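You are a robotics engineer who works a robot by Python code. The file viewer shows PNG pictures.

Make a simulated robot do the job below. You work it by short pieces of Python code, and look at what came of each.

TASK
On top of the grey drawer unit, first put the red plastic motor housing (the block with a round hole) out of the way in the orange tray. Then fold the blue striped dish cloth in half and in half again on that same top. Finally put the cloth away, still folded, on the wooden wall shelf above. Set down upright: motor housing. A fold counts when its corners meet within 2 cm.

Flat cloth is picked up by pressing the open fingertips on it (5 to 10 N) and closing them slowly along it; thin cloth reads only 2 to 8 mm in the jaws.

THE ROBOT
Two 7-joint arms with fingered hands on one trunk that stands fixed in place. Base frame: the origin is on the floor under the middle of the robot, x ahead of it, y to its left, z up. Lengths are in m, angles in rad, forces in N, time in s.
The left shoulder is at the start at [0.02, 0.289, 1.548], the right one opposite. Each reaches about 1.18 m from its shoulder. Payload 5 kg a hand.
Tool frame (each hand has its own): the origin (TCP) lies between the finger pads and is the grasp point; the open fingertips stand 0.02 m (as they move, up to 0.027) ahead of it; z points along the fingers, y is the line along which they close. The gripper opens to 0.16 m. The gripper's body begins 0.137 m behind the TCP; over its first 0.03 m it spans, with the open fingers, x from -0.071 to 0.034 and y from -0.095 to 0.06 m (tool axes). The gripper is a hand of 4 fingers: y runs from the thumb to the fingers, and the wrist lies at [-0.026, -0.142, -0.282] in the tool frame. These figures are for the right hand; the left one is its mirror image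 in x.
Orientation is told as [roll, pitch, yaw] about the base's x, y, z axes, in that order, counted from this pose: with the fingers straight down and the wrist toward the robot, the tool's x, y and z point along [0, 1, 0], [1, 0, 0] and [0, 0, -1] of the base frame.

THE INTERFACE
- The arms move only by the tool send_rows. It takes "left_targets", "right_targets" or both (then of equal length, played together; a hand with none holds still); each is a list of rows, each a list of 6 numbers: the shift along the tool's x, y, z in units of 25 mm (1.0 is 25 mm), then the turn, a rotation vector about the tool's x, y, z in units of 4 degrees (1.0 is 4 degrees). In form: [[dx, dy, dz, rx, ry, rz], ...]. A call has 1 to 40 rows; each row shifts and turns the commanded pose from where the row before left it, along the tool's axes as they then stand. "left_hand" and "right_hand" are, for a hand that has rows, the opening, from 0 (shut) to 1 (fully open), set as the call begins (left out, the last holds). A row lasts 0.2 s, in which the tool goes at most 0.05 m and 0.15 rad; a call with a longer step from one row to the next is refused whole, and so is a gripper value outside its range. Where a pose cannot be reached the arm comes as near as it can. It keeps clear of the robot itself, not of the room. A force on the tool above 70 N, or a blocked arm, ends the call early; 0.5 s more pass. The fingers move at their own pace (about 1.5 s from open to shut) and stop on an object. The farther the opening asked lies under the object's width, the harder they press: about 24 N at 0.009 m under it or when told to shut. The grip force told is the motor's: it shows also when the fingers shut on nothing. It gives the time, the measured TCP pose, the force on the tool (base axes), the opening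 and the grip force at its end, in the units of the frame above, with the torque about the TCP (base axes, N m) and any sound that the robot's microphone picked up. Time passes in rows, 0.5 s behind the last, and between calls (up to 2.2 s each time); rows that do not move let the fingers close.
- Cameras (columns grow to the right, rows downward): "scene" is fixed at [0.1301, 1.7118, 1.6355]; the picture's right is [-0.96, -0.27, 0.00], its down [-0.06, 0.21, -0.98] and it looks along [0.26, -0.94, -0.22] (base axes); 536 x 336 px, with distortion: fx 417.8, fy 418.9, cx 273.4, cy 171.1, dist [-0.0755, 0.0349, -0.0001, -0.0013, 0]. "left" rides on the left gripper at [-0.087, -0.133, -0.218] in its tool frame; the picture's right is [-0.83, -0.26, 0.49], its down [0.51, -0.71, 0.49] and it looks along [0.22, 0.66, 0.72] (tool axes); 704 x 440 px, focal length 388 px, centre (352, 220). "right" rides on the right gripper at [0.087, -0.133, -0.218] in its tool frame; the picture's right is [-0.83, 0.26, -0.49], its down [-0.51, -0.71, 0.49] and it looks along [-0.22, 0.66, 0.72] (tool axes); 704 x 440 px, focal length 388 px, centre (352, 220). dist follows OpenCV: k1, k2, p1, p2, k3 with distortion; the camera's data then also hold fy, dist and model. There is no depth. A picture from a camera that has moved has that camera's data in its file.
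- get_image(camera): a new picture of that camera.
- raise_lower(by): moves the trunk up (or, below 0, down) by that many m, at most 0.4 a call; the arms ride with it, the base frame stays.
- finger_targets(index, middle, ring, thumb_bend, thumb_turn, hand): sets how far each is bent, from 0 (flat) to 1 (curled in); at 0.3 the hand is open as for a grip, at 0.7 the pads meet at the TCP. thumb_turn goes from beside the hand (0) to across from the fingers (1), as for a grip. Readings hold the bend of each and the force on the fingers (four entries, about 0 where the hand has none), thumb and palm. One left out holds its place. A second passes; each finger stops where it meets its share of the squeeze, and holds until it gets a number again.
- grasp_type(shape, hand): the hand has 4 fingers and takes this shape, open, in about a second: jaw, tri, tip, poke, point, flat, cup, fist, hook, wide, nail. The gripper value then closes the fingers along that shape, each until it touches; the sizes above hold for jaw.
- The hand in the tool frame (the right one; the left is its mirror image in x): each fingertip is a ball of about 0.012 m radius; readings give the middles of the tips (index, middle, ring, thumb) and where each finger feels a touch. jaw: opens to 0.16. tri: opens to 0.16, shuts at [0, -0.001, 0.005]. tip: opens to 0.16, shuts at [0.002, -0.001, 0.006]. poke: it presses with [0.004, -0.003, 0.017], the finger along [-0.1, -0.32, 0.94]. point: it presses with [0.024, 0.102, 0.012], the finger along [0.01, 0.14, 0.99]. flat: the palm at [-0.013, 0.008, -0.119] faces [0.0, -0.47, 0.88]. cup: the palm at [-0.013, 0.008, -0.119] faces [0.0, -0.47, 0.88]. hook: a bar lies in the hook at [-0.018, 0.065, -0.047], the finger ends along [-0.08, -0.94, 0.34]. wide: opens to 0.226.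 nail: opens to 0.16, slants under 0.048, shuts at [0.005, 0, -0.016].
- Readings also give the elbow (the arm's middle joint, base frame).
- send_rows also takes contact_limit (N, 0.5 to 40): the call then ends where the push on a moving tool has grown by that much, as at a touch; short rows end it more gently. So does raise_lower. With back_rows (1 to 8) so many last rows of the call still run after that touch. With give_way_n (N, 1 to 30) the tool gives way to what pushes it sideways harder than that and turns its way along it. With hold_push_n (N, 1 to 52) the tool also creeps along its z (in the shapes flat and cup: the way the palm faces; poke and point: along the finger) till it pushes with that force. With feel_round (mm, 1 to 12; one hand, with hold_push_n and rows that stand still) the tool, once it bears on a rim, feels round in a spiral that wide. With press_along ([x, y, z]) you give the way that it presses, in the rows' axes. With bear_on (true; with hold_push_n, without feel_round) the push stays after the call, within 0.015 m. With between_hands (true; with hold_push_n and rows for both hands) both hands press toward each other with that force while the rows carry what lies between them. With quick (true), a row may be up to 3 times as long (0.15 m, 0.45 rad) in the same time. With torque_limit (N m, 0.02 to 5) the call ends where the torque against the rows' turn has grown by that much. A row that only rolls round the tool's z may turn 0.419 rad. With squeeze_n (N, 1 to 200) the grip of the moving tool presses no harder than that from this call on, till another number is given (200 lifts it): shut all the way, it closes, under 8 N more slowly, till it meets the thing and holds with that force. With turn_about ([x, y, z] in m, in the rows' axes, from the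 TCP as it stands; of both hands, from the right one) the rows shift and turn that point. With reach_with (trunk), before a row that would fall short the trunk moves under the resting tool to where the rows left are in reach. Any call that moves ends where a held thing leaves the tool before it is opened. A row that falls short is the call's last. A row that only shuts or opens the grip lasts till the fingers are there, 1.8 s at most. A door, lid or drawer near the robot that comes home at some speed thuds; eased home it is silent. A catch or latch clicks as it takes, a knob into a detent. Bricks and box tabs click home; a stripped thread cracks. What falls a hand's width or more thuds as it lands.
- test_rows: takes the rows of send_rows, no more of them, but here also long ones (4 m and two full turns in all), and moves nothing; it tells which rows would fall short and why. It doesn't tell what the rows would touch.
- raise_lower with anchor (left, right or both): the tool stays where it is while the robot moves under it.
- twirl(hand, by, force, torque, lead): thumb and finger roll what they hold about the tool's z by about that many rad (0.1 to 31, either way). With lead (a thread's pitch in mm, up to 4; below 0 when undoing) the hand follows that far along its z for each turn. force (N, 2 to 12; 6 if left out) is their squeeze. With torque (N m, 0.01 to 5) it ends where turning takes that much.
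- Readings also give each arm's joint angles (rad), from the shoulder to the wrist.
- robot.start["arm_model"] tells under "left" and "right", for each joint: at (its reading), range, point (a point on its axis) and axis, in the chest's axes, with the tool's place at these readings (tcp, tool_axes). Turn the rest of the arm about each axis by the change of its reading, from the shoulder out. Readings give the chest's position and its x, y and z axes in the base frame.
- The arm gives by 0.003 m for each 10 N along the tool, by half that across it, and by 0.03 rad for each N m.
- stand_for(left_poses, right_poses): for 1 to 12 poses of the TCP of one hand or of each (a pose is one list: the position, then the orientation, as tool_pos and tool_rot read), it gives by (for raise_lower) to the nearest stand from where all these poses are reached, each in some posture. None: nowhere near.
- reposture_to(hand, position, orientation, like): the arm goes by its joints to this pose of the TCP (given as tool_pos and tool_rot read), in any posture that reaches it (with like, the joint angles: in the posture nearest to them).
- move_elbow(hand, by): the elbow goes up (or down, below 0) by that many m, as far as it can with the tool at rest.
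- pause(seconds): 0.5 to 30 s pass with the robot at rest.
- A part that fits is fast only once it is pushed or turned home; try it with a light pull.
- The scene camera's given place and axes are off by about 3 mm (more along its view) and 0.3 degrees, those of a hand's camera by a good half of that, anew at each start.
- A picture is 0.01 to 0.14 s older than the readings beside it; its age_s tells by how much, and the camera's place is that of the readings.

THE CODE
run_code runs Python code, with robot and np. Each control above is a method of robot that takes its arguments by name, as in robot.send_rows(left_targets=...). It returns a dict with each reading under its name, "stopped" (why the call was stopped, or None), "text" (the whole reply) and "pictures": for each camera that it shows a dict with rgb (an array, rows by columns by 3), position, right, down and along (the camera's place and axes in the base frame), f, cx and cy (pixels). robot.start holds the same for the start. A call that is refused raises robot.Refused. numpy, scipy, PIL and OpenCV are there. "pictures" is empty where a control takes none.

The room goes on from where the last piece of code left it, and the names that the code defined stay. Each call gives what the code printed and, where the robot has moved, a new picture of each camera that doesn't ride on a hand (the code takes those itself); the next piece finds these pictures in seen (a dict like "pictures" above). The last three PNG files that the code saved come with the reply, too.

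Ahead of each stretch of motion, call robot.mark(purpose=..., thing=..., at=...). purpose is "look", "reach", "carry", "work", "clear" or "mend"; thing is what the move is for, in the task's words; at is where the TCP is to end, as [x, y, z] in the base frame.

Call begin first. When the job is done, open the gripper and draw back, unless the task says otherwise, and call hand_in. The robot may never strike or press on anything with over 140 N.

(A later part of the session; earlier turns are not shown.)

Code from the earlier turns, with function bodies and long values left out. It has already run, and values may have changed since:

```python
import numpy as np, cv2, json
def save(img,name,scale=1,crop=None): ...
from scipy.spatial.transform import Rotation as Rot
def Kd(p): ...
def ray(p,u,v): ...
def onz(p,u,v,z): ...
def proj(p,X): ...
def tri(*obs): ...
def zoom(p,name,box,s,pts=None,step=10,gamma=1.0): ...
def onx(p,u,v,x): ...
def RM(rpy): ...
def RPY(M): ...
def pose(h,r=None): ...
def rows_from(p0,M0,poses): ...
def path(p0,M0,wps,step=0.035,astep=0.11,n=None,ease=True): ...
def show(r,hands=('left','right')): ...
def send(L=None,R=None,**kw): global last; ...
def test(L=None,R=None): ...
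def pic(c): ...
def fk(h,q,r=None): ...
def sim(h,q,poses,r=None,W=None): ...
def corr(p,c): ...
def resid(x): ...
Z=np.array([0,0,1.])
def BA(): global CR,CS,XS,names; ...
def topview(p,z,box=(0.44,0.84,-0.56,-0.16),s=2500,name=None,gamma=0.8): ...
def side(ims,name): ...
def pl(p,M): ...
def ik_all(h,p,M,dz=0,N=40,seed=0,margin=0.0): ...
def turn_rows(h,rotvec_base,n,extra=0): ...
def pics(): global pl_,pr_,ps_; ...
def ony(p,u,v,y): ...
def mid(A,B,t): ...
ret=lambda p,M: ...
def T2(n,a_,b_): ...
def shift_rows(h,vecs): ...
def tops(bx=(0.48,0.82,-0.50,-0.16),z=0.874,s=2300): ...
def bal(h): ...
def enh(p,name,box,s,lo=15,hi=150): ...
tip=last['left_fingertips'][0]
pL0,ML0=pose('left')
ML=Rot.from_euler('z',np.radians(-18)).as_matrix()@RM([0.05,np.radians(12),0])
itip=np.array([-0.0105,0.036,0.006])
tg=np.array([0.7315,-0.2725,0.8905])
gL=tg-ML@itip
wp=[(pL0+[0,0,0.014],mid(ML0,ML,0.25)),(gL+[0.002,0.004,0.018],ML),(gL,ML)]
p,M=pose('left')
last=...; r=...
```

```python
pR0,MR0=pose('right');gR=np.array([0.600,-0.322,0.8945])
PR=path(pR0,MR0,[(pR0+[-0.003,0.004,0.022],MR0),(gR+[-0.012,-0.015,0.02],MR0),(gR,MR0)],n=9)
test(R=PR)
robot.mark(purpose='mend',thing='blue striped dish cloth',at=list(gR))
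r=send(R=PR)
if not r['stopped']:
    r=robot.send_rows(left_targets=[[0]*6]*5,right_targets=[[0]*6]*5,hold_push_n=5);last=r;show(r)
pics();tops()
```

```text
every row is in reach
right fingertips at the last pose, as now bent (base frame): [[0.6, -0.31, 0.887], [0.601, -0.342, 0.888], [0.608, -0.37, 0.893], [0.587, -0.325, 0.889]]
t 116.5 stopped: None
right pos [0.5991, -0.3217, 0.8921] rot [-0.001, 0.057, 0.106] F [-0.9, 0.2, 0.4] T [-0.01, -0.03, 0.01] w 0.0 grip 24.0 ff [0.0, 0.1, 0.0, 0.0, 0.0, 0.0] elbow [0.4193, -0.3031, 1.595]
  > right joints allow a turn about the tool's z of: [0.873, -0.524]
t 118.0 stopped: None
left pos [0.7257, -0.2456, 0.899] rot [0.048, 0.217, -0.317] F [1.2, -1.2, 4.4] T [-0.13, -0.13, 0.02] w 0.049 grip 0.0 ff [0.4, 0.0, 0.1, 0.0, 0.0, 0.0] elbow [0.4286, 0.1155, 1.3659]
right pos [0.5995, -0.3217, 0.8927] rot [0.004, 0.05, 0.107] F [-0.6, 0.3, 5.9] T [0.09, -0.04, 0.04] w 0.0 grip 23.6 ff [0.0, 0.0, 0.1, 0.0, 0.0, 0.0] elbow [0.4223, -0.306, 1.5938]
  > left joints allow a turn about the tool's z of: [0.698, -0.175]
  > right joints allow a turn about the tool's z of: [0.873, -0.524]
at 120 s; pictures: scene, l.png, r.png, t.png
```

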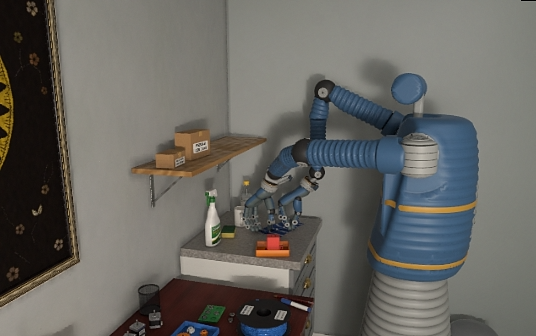

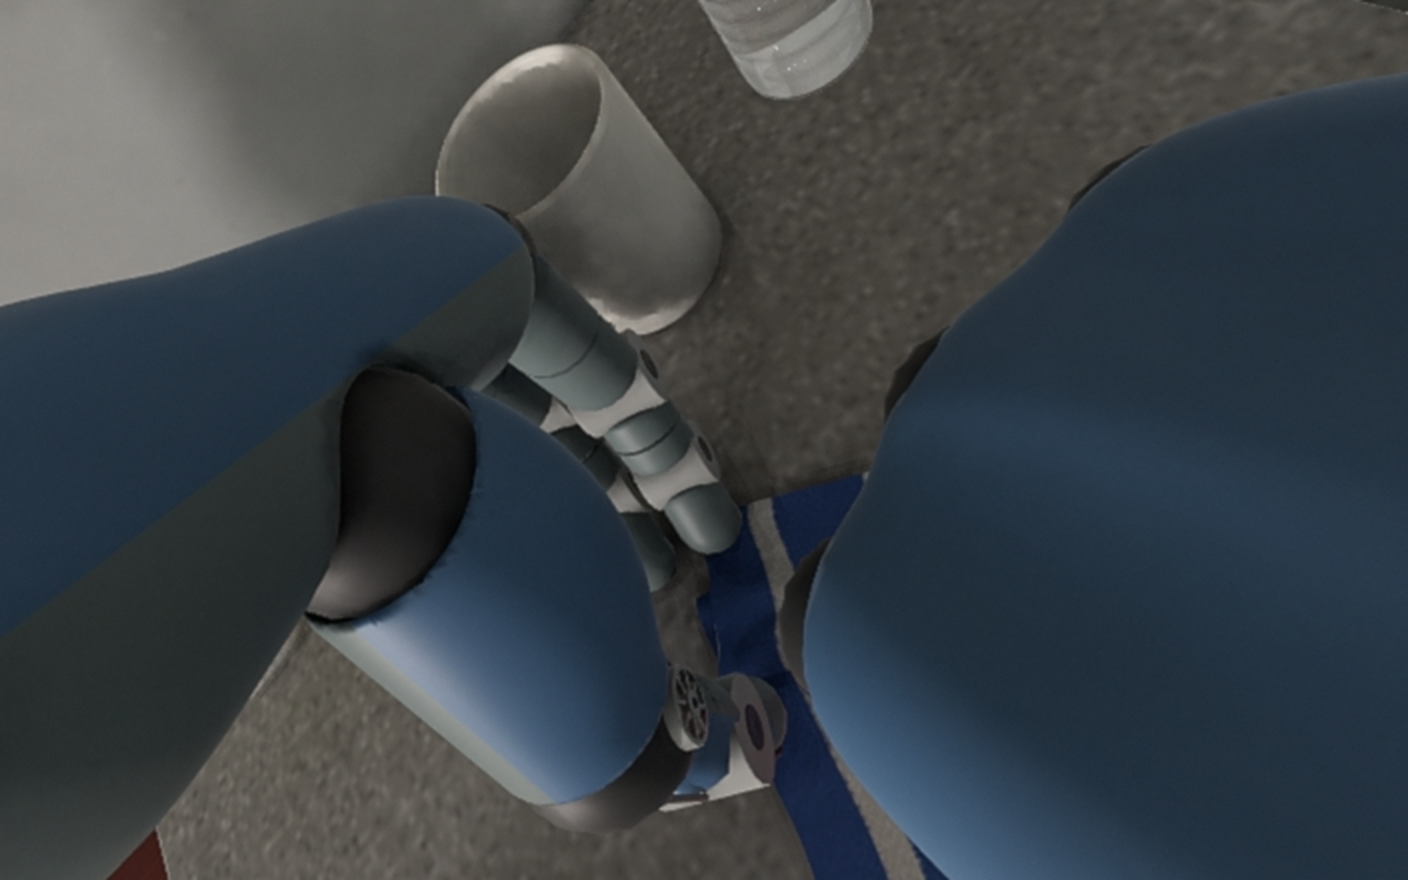

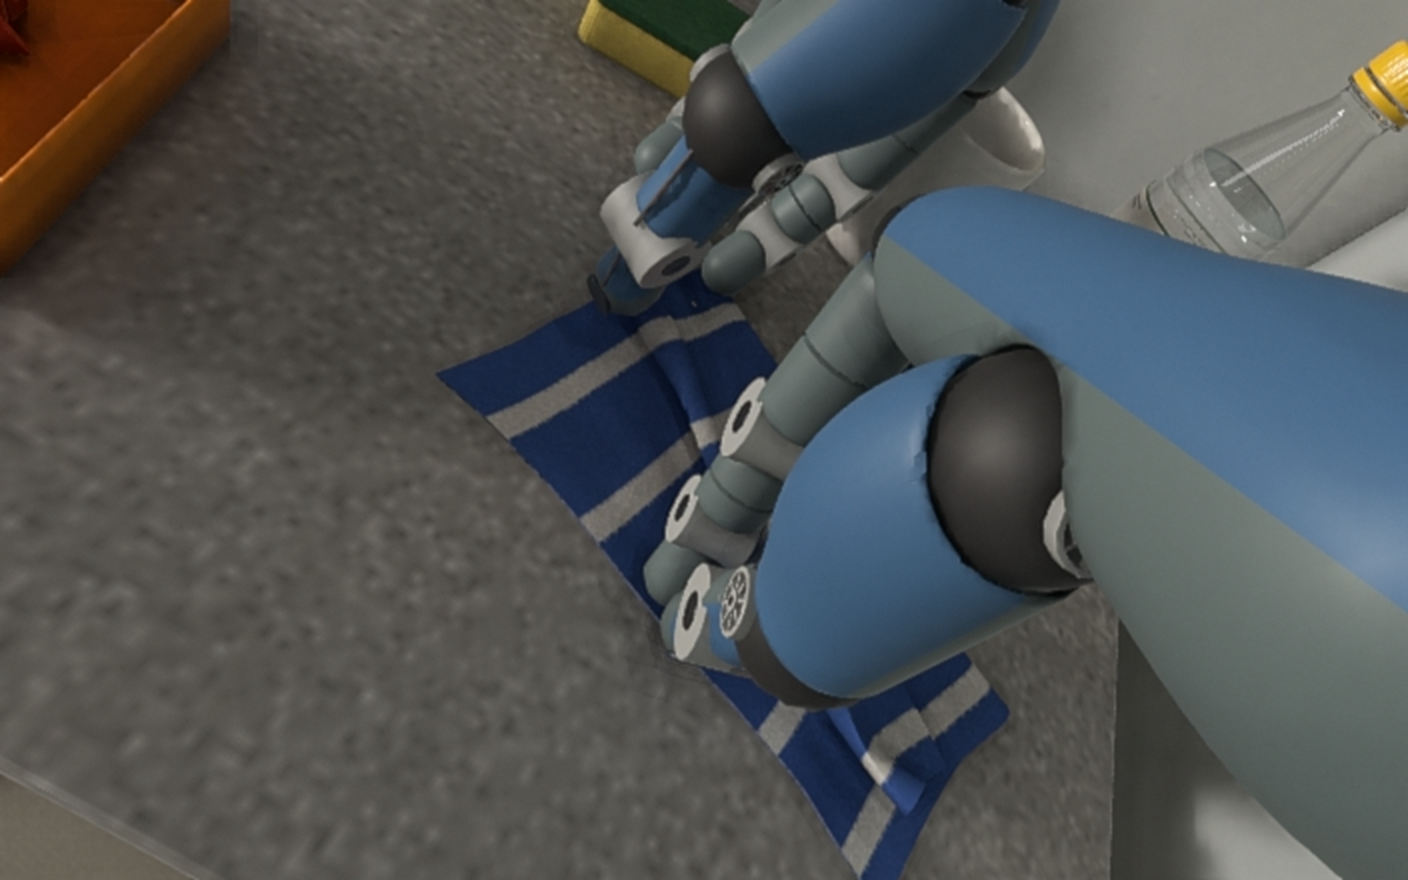

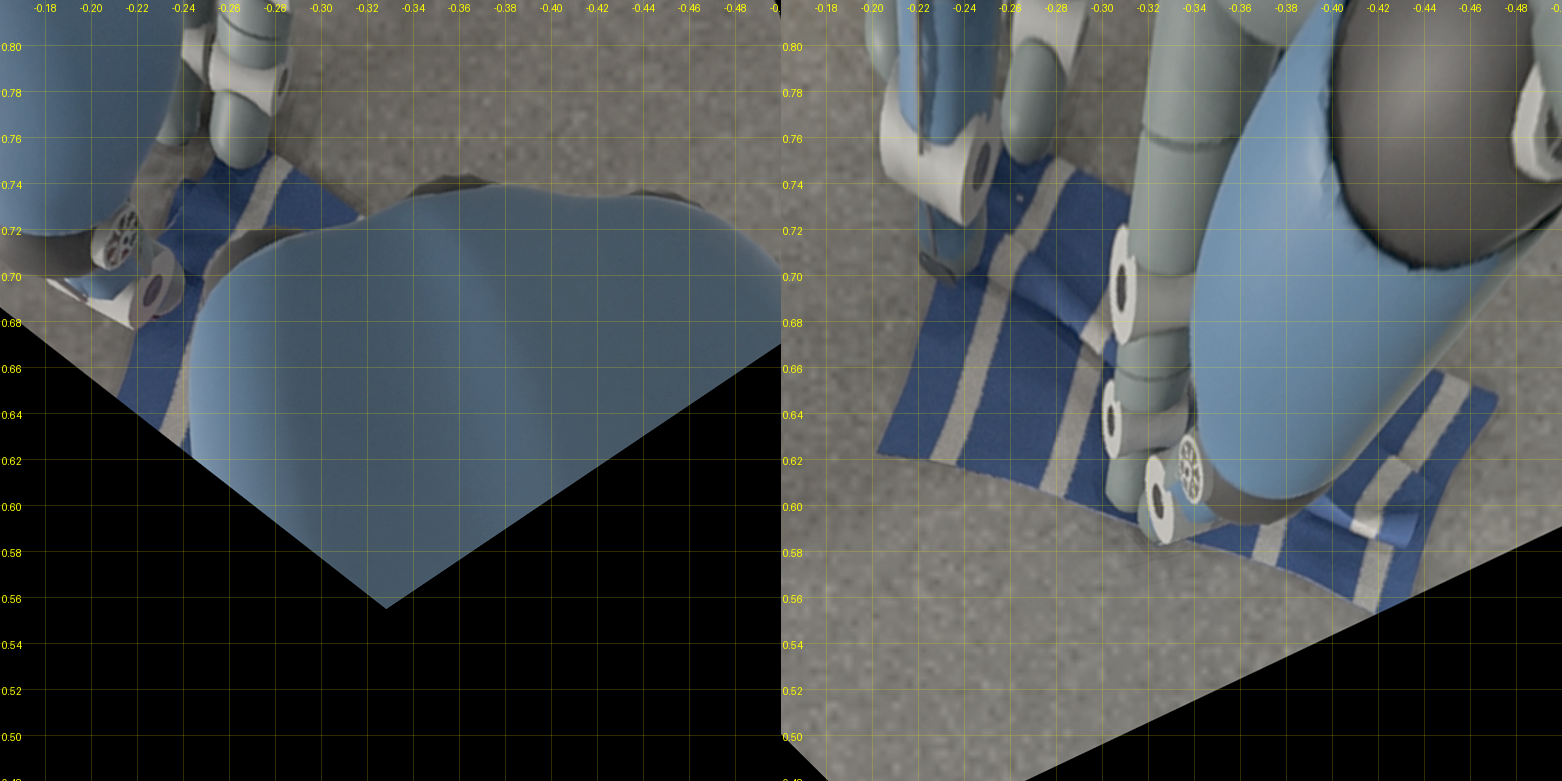

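```python
robot.mark(purpose='mend',thing='blue striped dish cloth',at=list(pose('right')[0]+[-0.052,-0.008,0]))
r=robot.send_rows(right_targets=turn_rows('right',np.array([0.045,0,0]),2,1),hold_push_n=5);last=r;show(r,['right'])
w=np.array([0.4,0.8,1,1,1,1,1,1,0.8,0.4]);w/=w.sum()
r=robot.send_rows(left_targets=shift_rows('left',[np.array([0.014,0.008,0])*x for x in w]),right_targets=shift_rows('right',[np.array([-0.052,-0.008,0])*x for x in w]),hold_push_n=4.5);last=r;show(r)
pics();tops()
```

```text
t 120.9 stopped: None
right pos [0.5986, -0.321, 0.8913] rot [0.044, 0.046, 0.108] F [0.4, -1.0, 5.4] T [0.0, 0.03, -0.03] w 0.0 grip 24.0 ff [0.1, 0.0, 0.0, 0.0, 0.0, 0.1] elbow [0.4194, -0.331, 1.5933]
  > right joints allow a turn about the tool's z of: [0.873, -0.524]
t 123.8 stopped: None
left pos [0.7379, -0.2384, 0.8989] rot [0.045, 0.216, -0.321] F [-1.4, -1.1, 6.2] T [-0.13, -0.07, -0.01] w 0.0483 grip 0.0 ff [0.7, 0.1, 0.0, 0.1, 0.1, 0.1] elbow [0.4324, 0.1166, 1.3605]
right pos [0.5464, -0.3304, 0.8911] rot [0.044, 0.046, 0.108] F [1.1, -0.2, 5.0] T [0.01, -0.03, 0.0] w 0.0 grip 24.1 ff [0.0, 0.0, 0.0, 0.1, 0.0, 0.1] elbow [0.4173, -0.3382, 1.5946]
  > left joints allow a turn about the tool's z of: [0.698, -0.175]
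  > right joints allow a turn about the tool's z of: [1.047, -2.967]
at 125 s; pictures: scene, l.png, r.png, t.png
```

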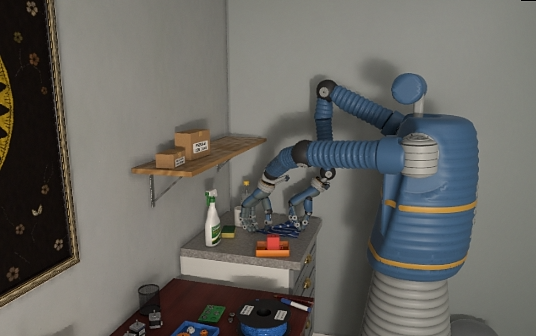

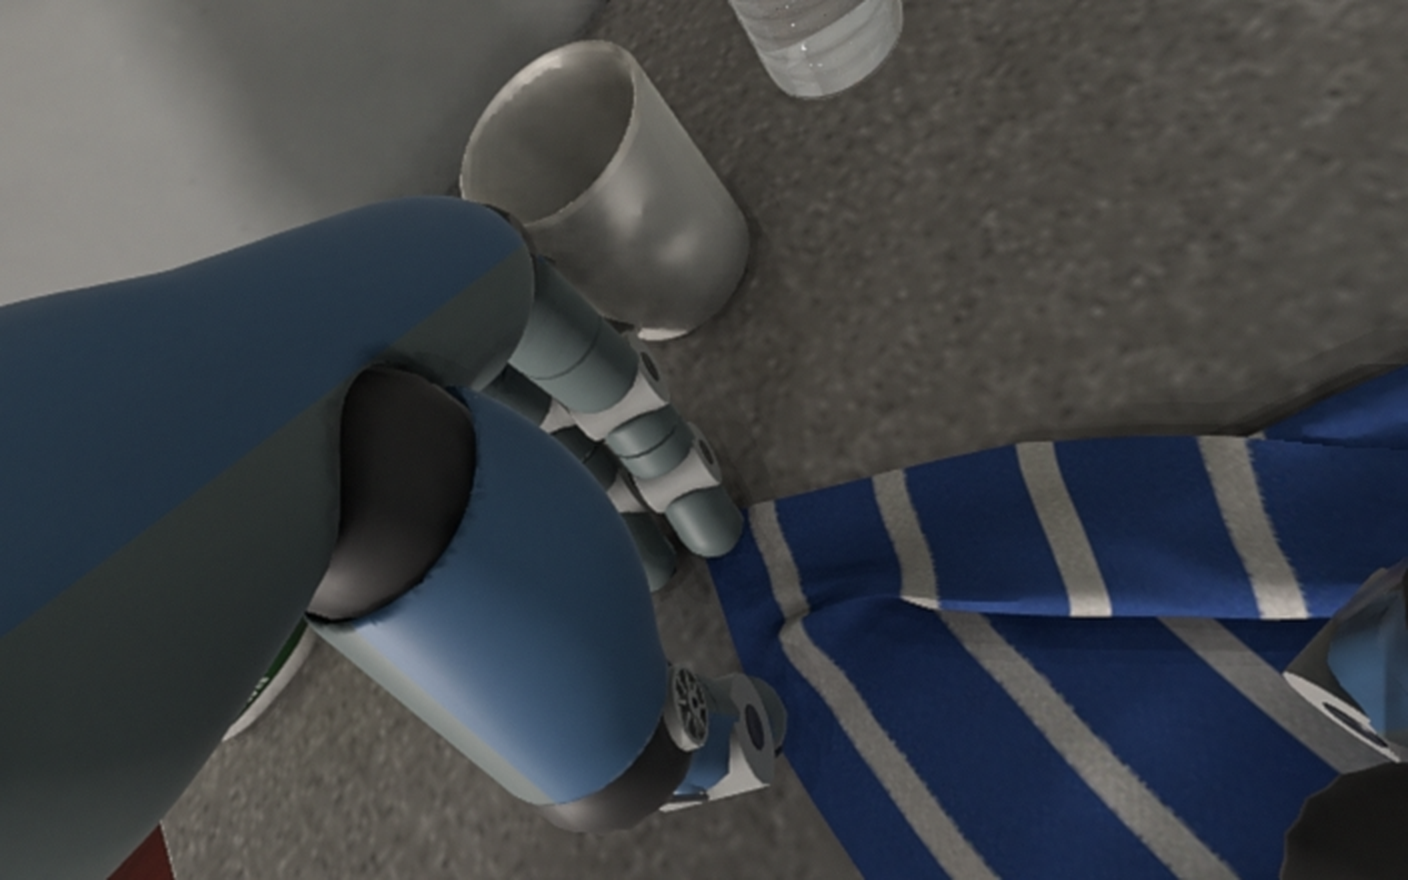

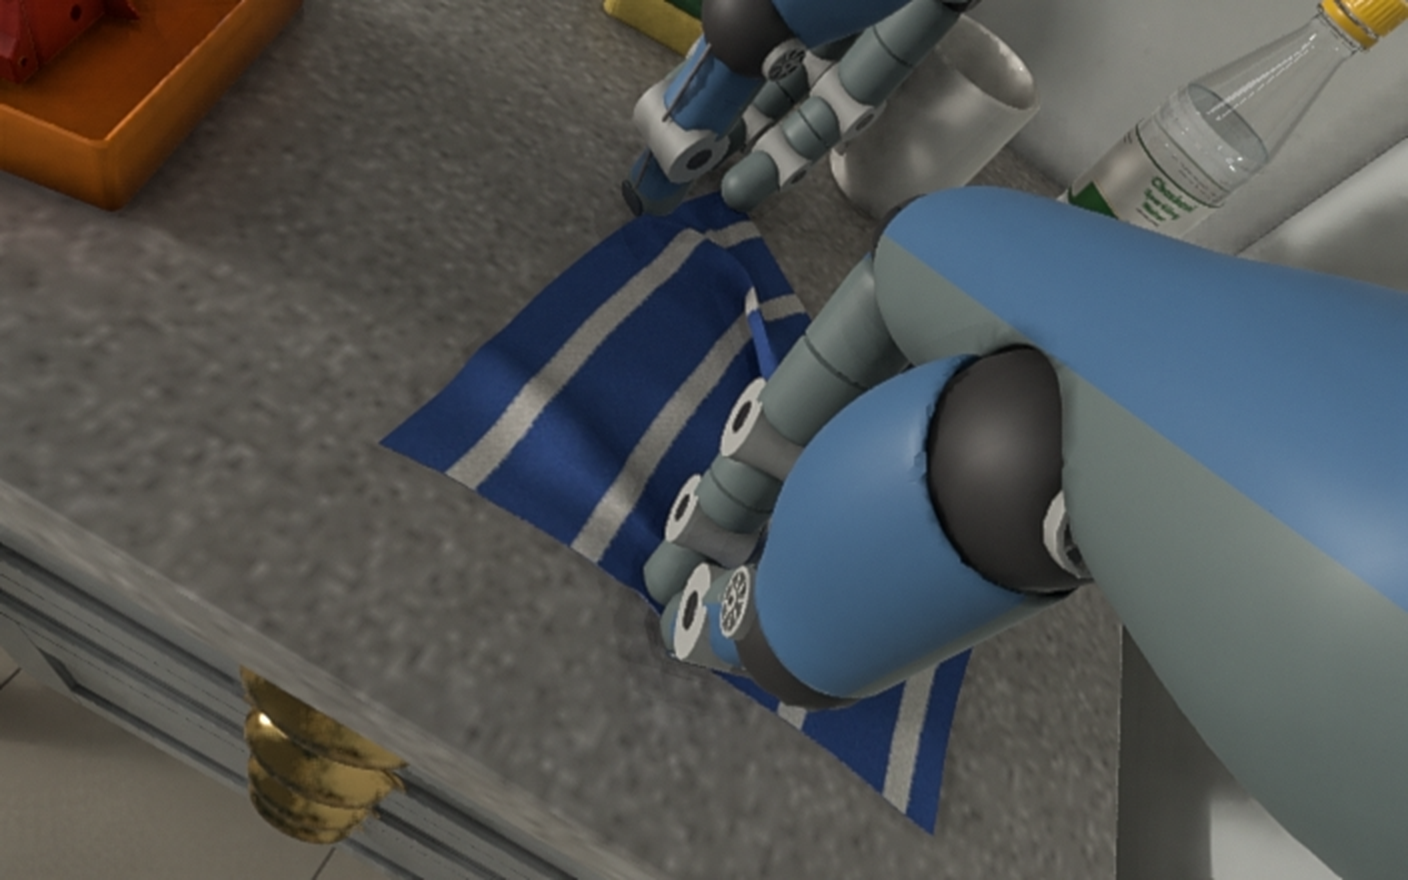

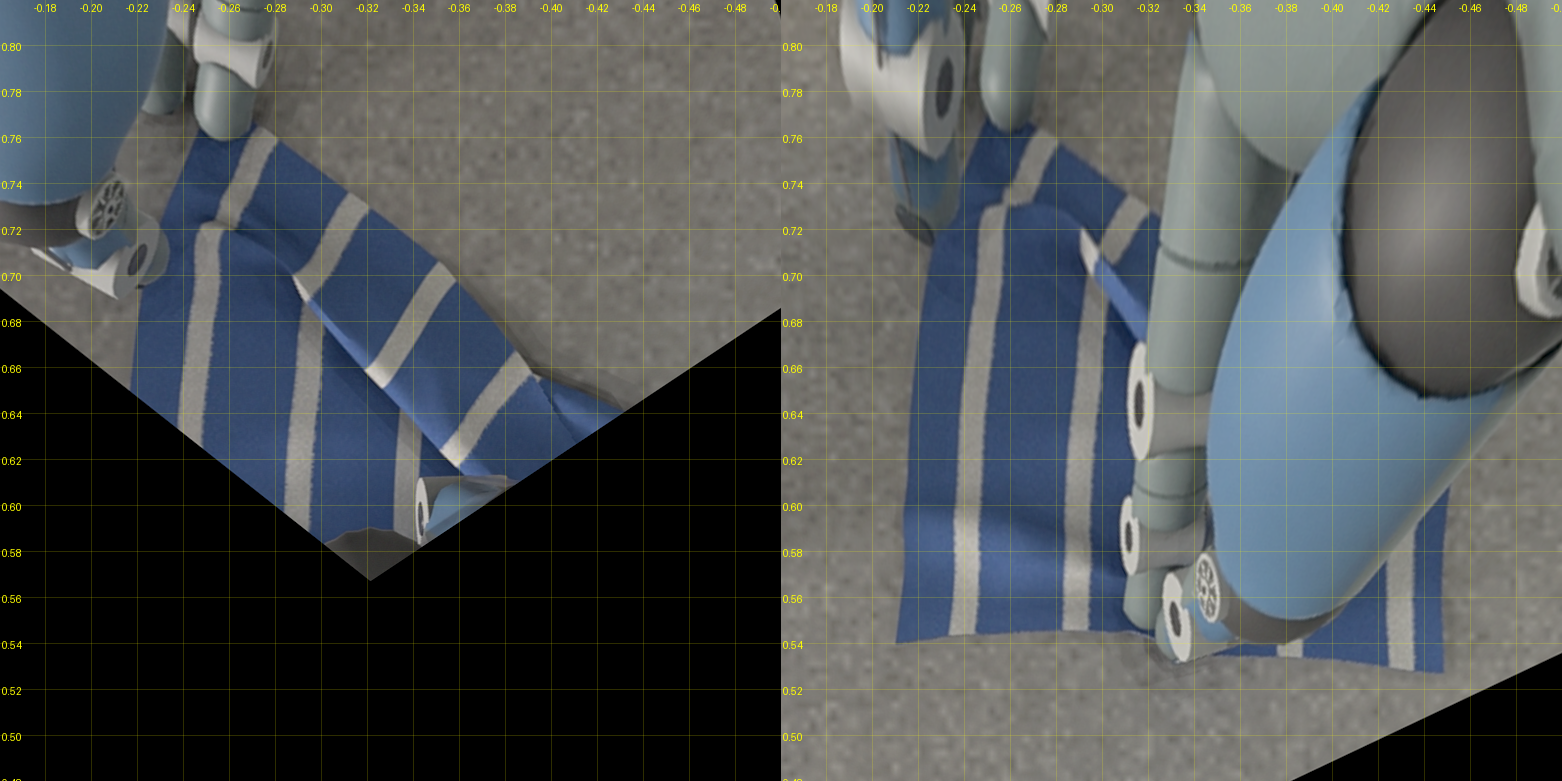

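```python
robot.mark(purpose='mend',thing='blue striped dish cloth',at=list(pose('right')[0]+[-0.022,-0.012,0]))
w=np.array([0.5,1,1,1,0.5]);w/=w.sum()
r=robot.send_rows(left_targets=shift_rows('left',[np.array([0.002,0.004,0])*x for x in w]),right_targets=shift_rows('right',[np.array([-0.020,-0.012,0])*x for x in w]),hold_push_n=4.5);last=r;show(r)
pics();tops(bx=(0.46,0.80,-0.50,-0.16));zoom(ps_,'s.png',(245,195,330,250),12,gamma=0.7)
```

```text
t 127.5 stopped: None
left pos [0.741, -0.235, 0.8999] rot [0.045, 0.216, -0.32] F [-0.1, -0.8, 3.5] T [-0.12, -0.08, 0.0] w 0.0488 grip 0.0 ff [0.4, 0.1, 0.0, 0.1, 0.1, 0.0] elbow [0.4327, 0.1192, 1.3606]
right pos [0.5268, -0.342, 0.8911] rot [0.046, 0.044, 0.108] F [1.5, 0.9, 3.5] T [0.0, -0.04, -0.01] w 0.0 grip 23.9 ff [0.0, 0.1, 0.0, 0.1, 0.1, 0.0] elbow [0.4168, -0.3508, 1.5949]
  > left joints allow a turn about the tool's z of: [0.698, -0.175]
  > right joints allow a turn about the tool's z of: [1.047, -2.793]
at 129 s; pictures: scene, r.png, t.png, s.png
```

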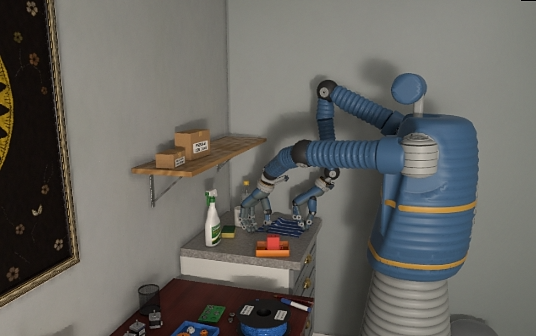

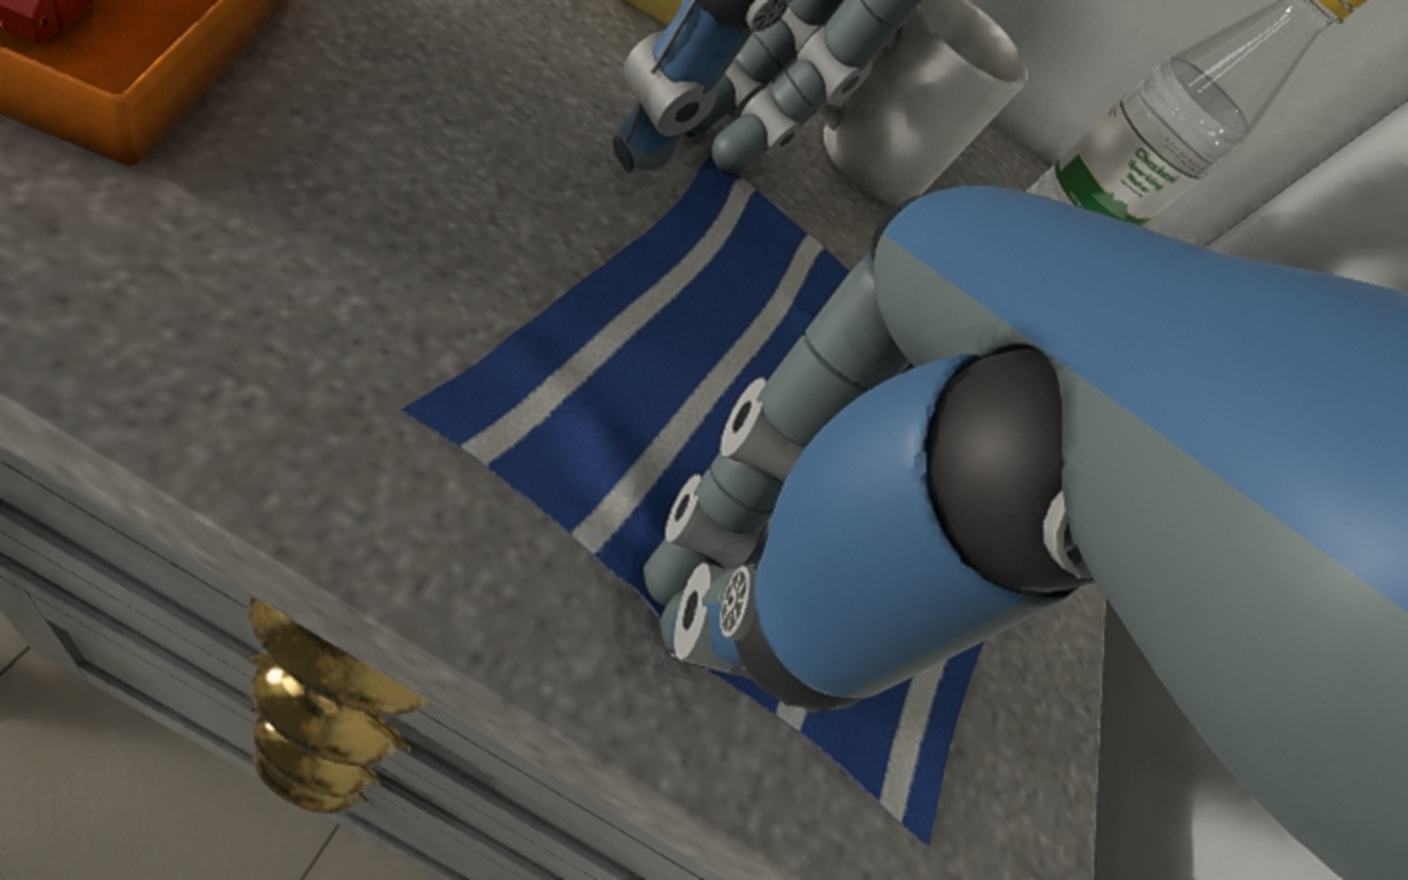

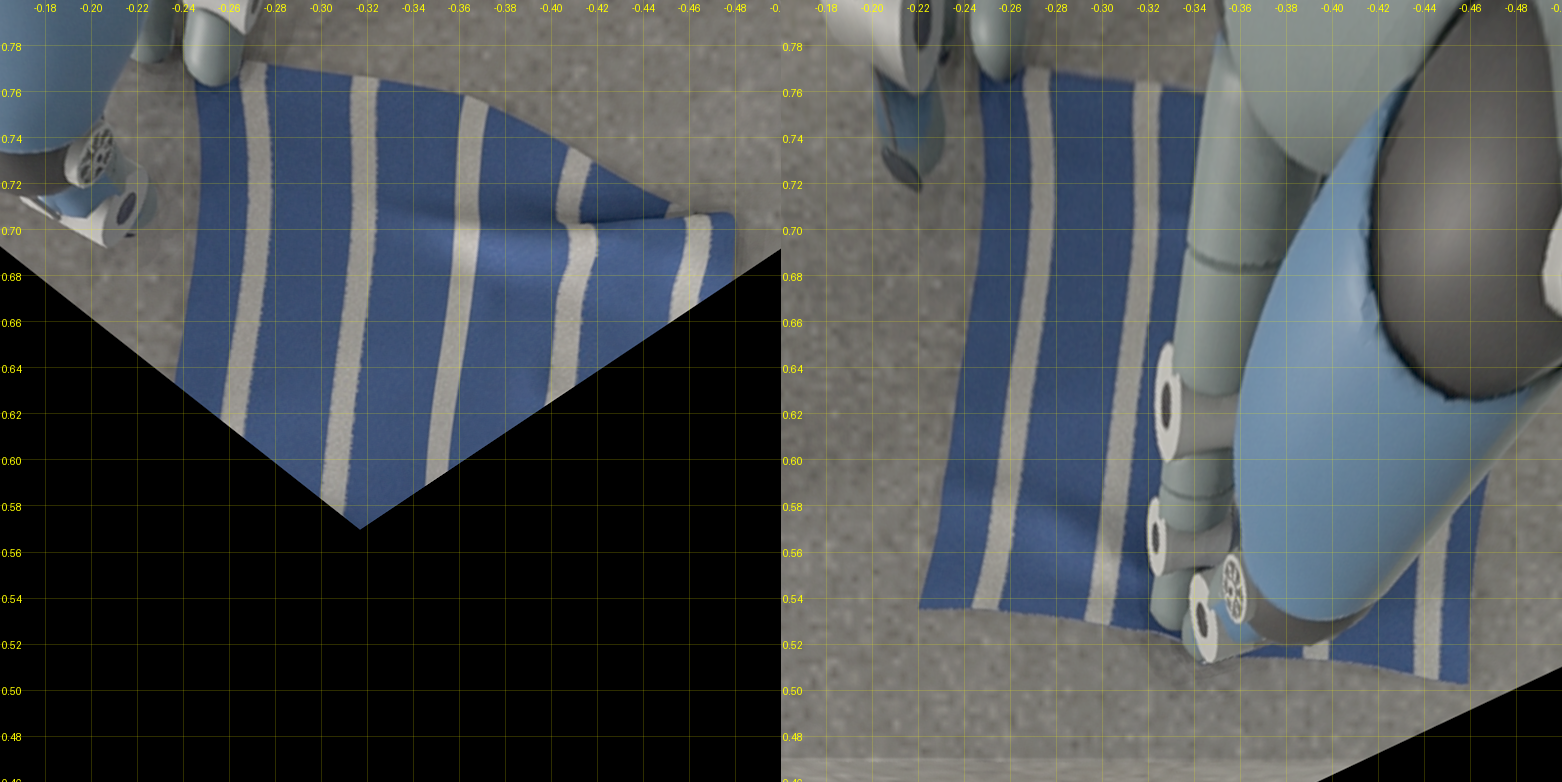

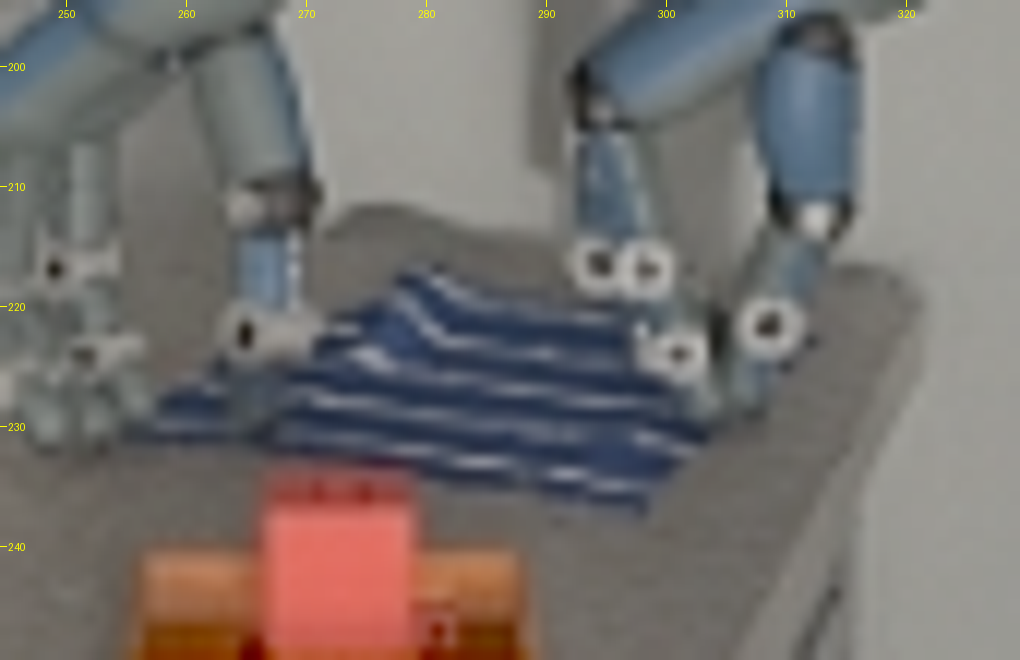

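```python
yL,yR=np.radians(-17.5),np.radians(2.5)
ML=RM([0,-0.003,yL]);MR=RM([0,-0.003,yR])
gL=np.array([0.649,-0.265,0.93]);gR=np.array([0.629,-0.448,0.93])
pL0,ML0=pose('left');pR0,MR0=pose('right')
PL=path(pL0,ML0,[(pL0+[-0.004,0,0.028],mid(ML0,ML,0.1)),(gL+[0.03,0.012,0.012],mid(ML0,ML,0.8)),(gL,ML)],n=10)
PR=path(pR0,MR0,[(pR0+[0.002,-0.004,0.03],mid(MR0,MR,0.2)),(gR+[-0.035,0.02,0.012],mid(MR0,MR,0.8)),(gR,MR)],n=10)
test(L=PL,R=PR)
robot.mark(purpose='reach',thing='blue striped dish cloth',at=list(gR-Z*0.04))
r=send(L=PL[:2],R=PR[:2])
r=send(L=PL[2:],R=PR[2:],left_hand=0.39,right_hand=0.39)
print(r['left_fingertips'],r['right_fingertips'],r['left_joint angles'])
pics();tops(bx=(0.48,0.80,-0.52,-0.20),s=2400)
```

```text
every row is in reach
left fingertips at the last pose, as now bent (base frame): [[0.68, -0.284, 0.923], [0.688, -0.256, 0.922], [0.698, -0.229, 0.929], [0.612, -0.252, 0.925]]
right fingertips at the last pose, as now bent (base frame): [[0.635, -0.437, 0.921], [0.633, -0.467, 0.922], [0.636, -0.496, 0.928], [0.621, -0.451, 0.924]]
t 132.3 stopped: None
left pos [0.7388, -0.2338, 0.9187] rot [0.046, 0.203, -0.318] F [0.4, -0.1, 0.3] T [0.0, 0.02, -0.02] w 0.0492 grip 0.0 ff [0.0, 0.0, 0.1, 0.1, 0.0, 0.0] elbow [0.4382, 0.1292, 1.3807]
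right pos [0.527, -0.3445, 0.9152] rot [0.039, 0.045, 0.098] F [0.0, -0.1, -0.5] T [0.0, 0.0, 0.05] w 0.0 grip 24.2 ff [0.0, 0.0, 0.1, 0.1, 0.1, 0.0] elbow [0.4035, -0.3473, 1.6193]
  > left joints allow a turn about the tool's z of: [0.698, -0.349]
  > right joints allow a turn about the tool's z of: [1.047, -2.967]
t 134.7 stopped: None
left pos [0.6487, -0.2634, 0.9297] rot [0.006, 0.0, -0.308] F [0.1, -1.0, 0.5] T [0.01, -0.03, 0.05] w 0.063 grip 0.1 ff [0.0, 0.0, 0.1, 0.1, 0.0, 0.1] elbow [0.4436, 0.1455, 1.4456]
right pos [0.6305, -0.4472, 0.932] rot [0.001, -0.008, 0.046] F [-0.3, -1.6, 0.1] T [0.03, -0.02, 0.01] w 0.0593 grip 0.0 ff [0.1, 0.0, 0.0, 0.1, 0.0, 0.0] elbow [0.3916, -0.4149, 1.6199]
  > left joints allow a turn about the tool's z of: [0.524, -0.698]
  > right joints allow a turn about the tool's z of: [1.047, -0.349]
[[-0.0108, 0.0427, 0.0058], [0.0197, 0.0435, 0.0061], [0.0484, 0.0441, -0.0002], [-0.0005, -0.0435, 0.0037]] [[0.0106, 0.0433, 0.0064], [-0.0187, 0.0432, 0.006], [-0.0484, 0.0436, 0.0], [-0.0003, -0.0458, 0.0041]] [1.719, -0.26, 0.937, 1.363, -2.07, -0.864, 1.689]
at 135 s; pictures: scene, l.png, r.png, t.png
```

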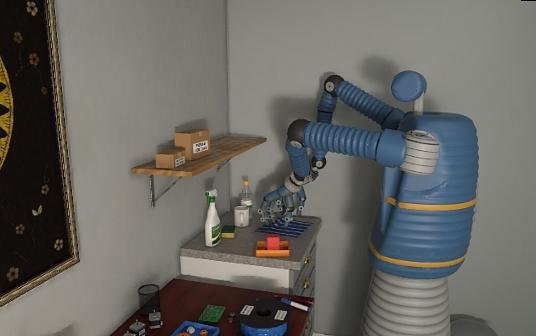

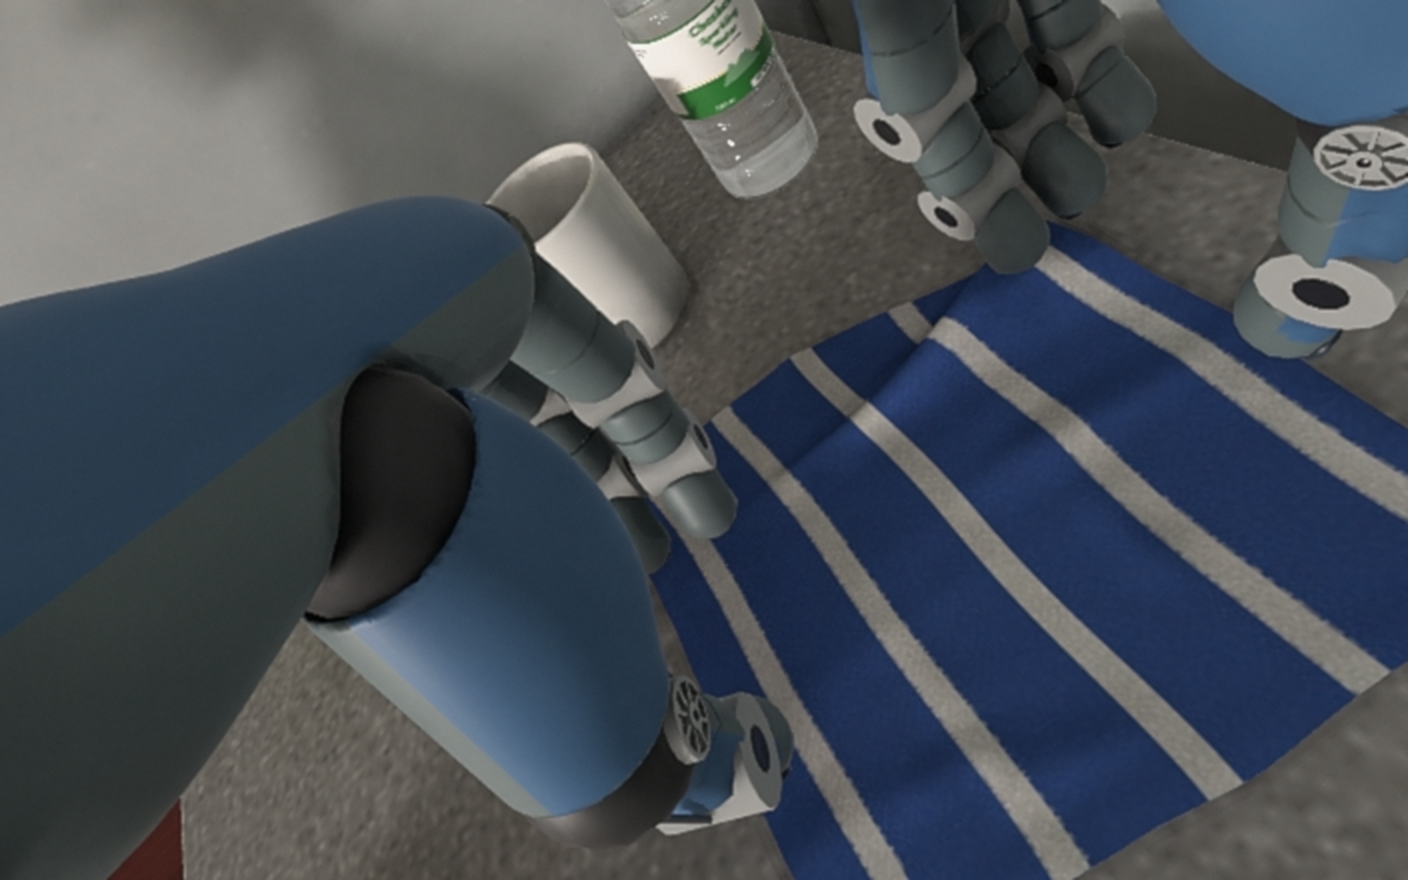

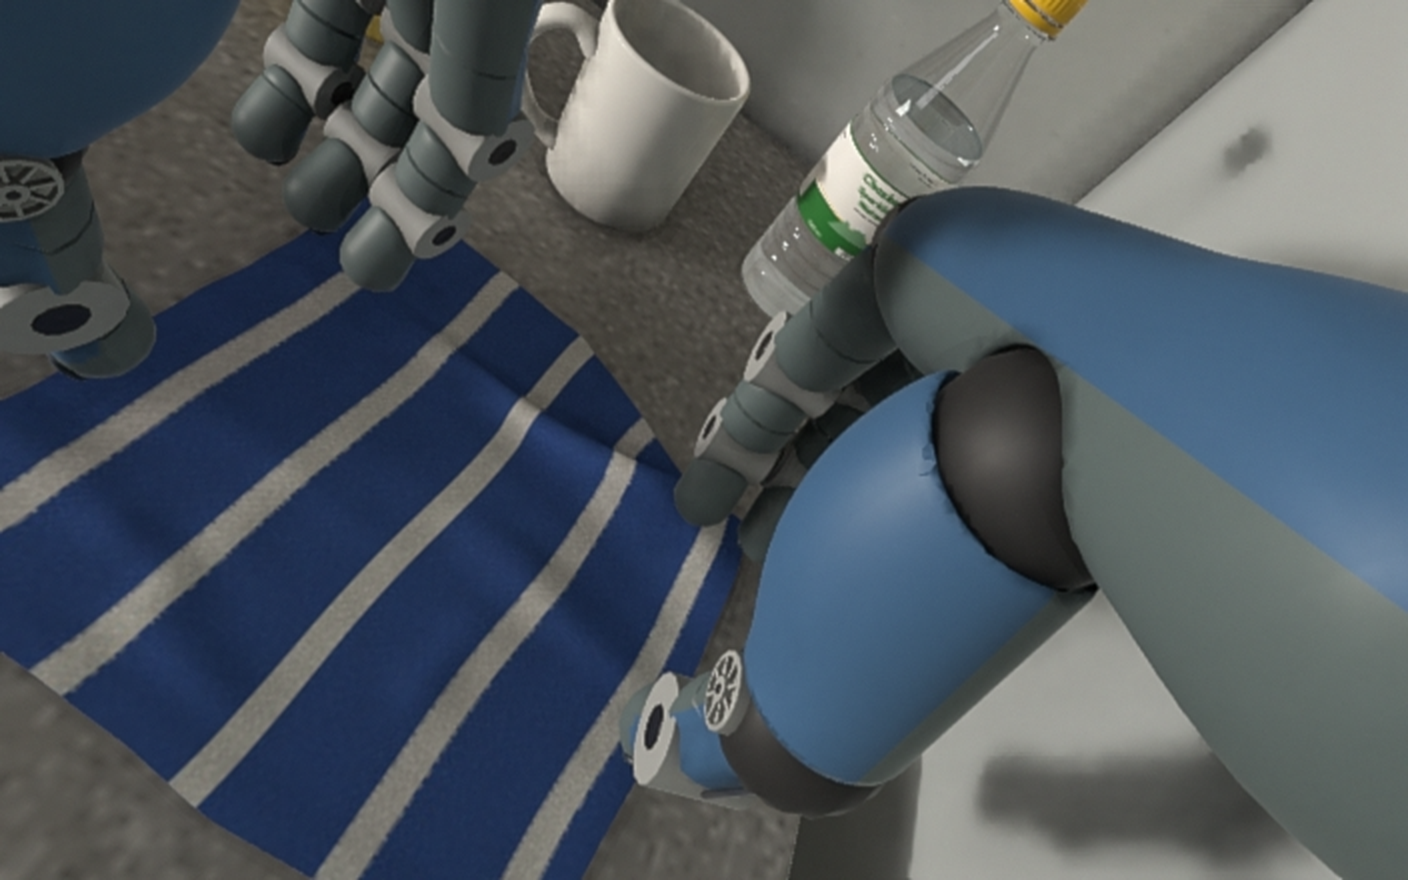

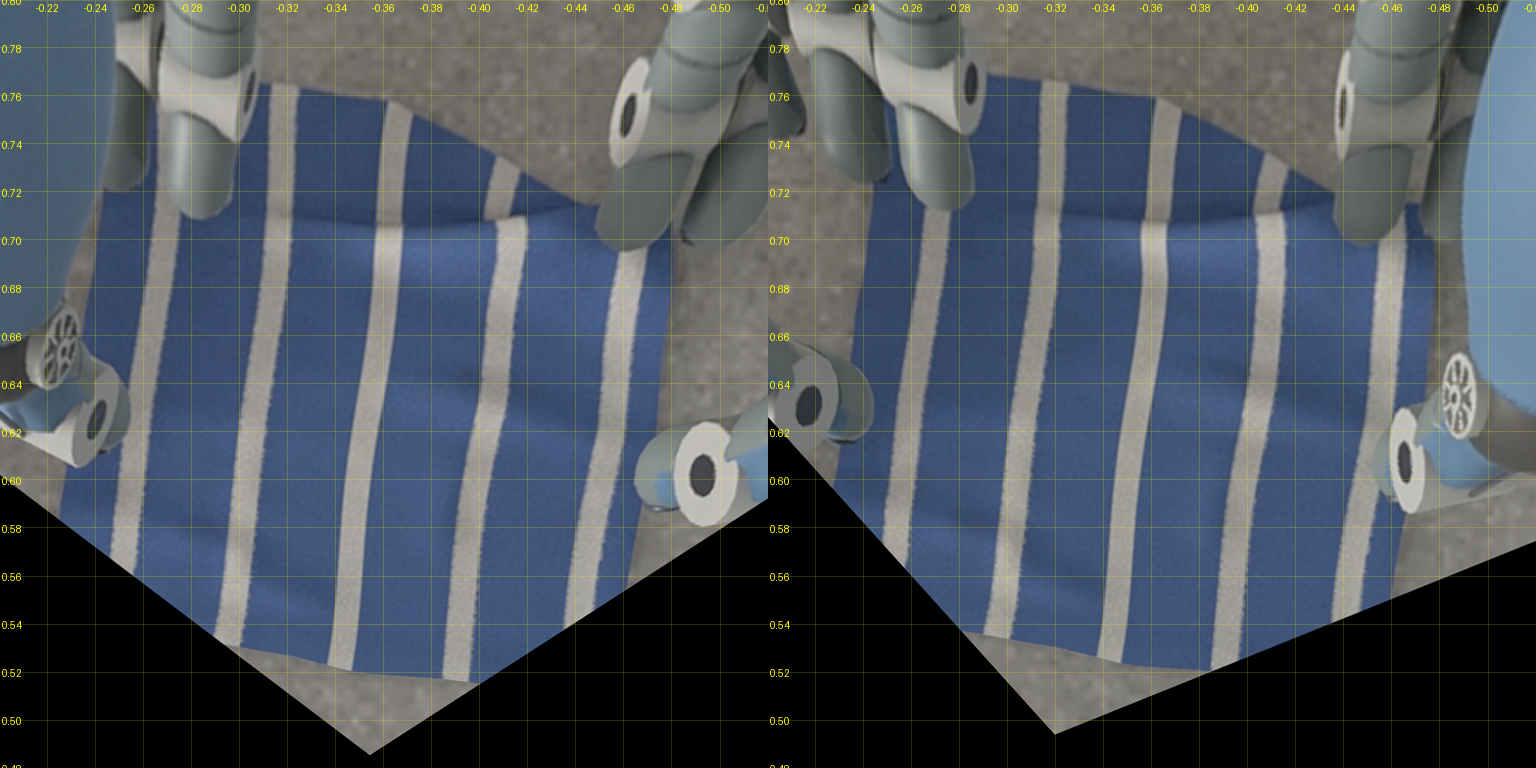

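```python
pics()
tops()
print(pose('left'),pose('right'))
```

```text
(array([ 0.6487, -0.2634,  0.9297]), array([[ 0.3031,  0.9529,  0.0018],
       [ 0.9529, -0.3032,  0.0057],
       [ 0.006 ,  0.    , -1.    ]])) (array([ 0.6305, -0.4472,  0.932 ]), array([[-0.046 ,  0.9989,  0.0079],
       [ 0.9989,  0.046 ,  0.0014],
       [ 0.001 ,  0.008 , -1.    ]]))
at 135 s; pictures: l.png, r.png, t.png
```

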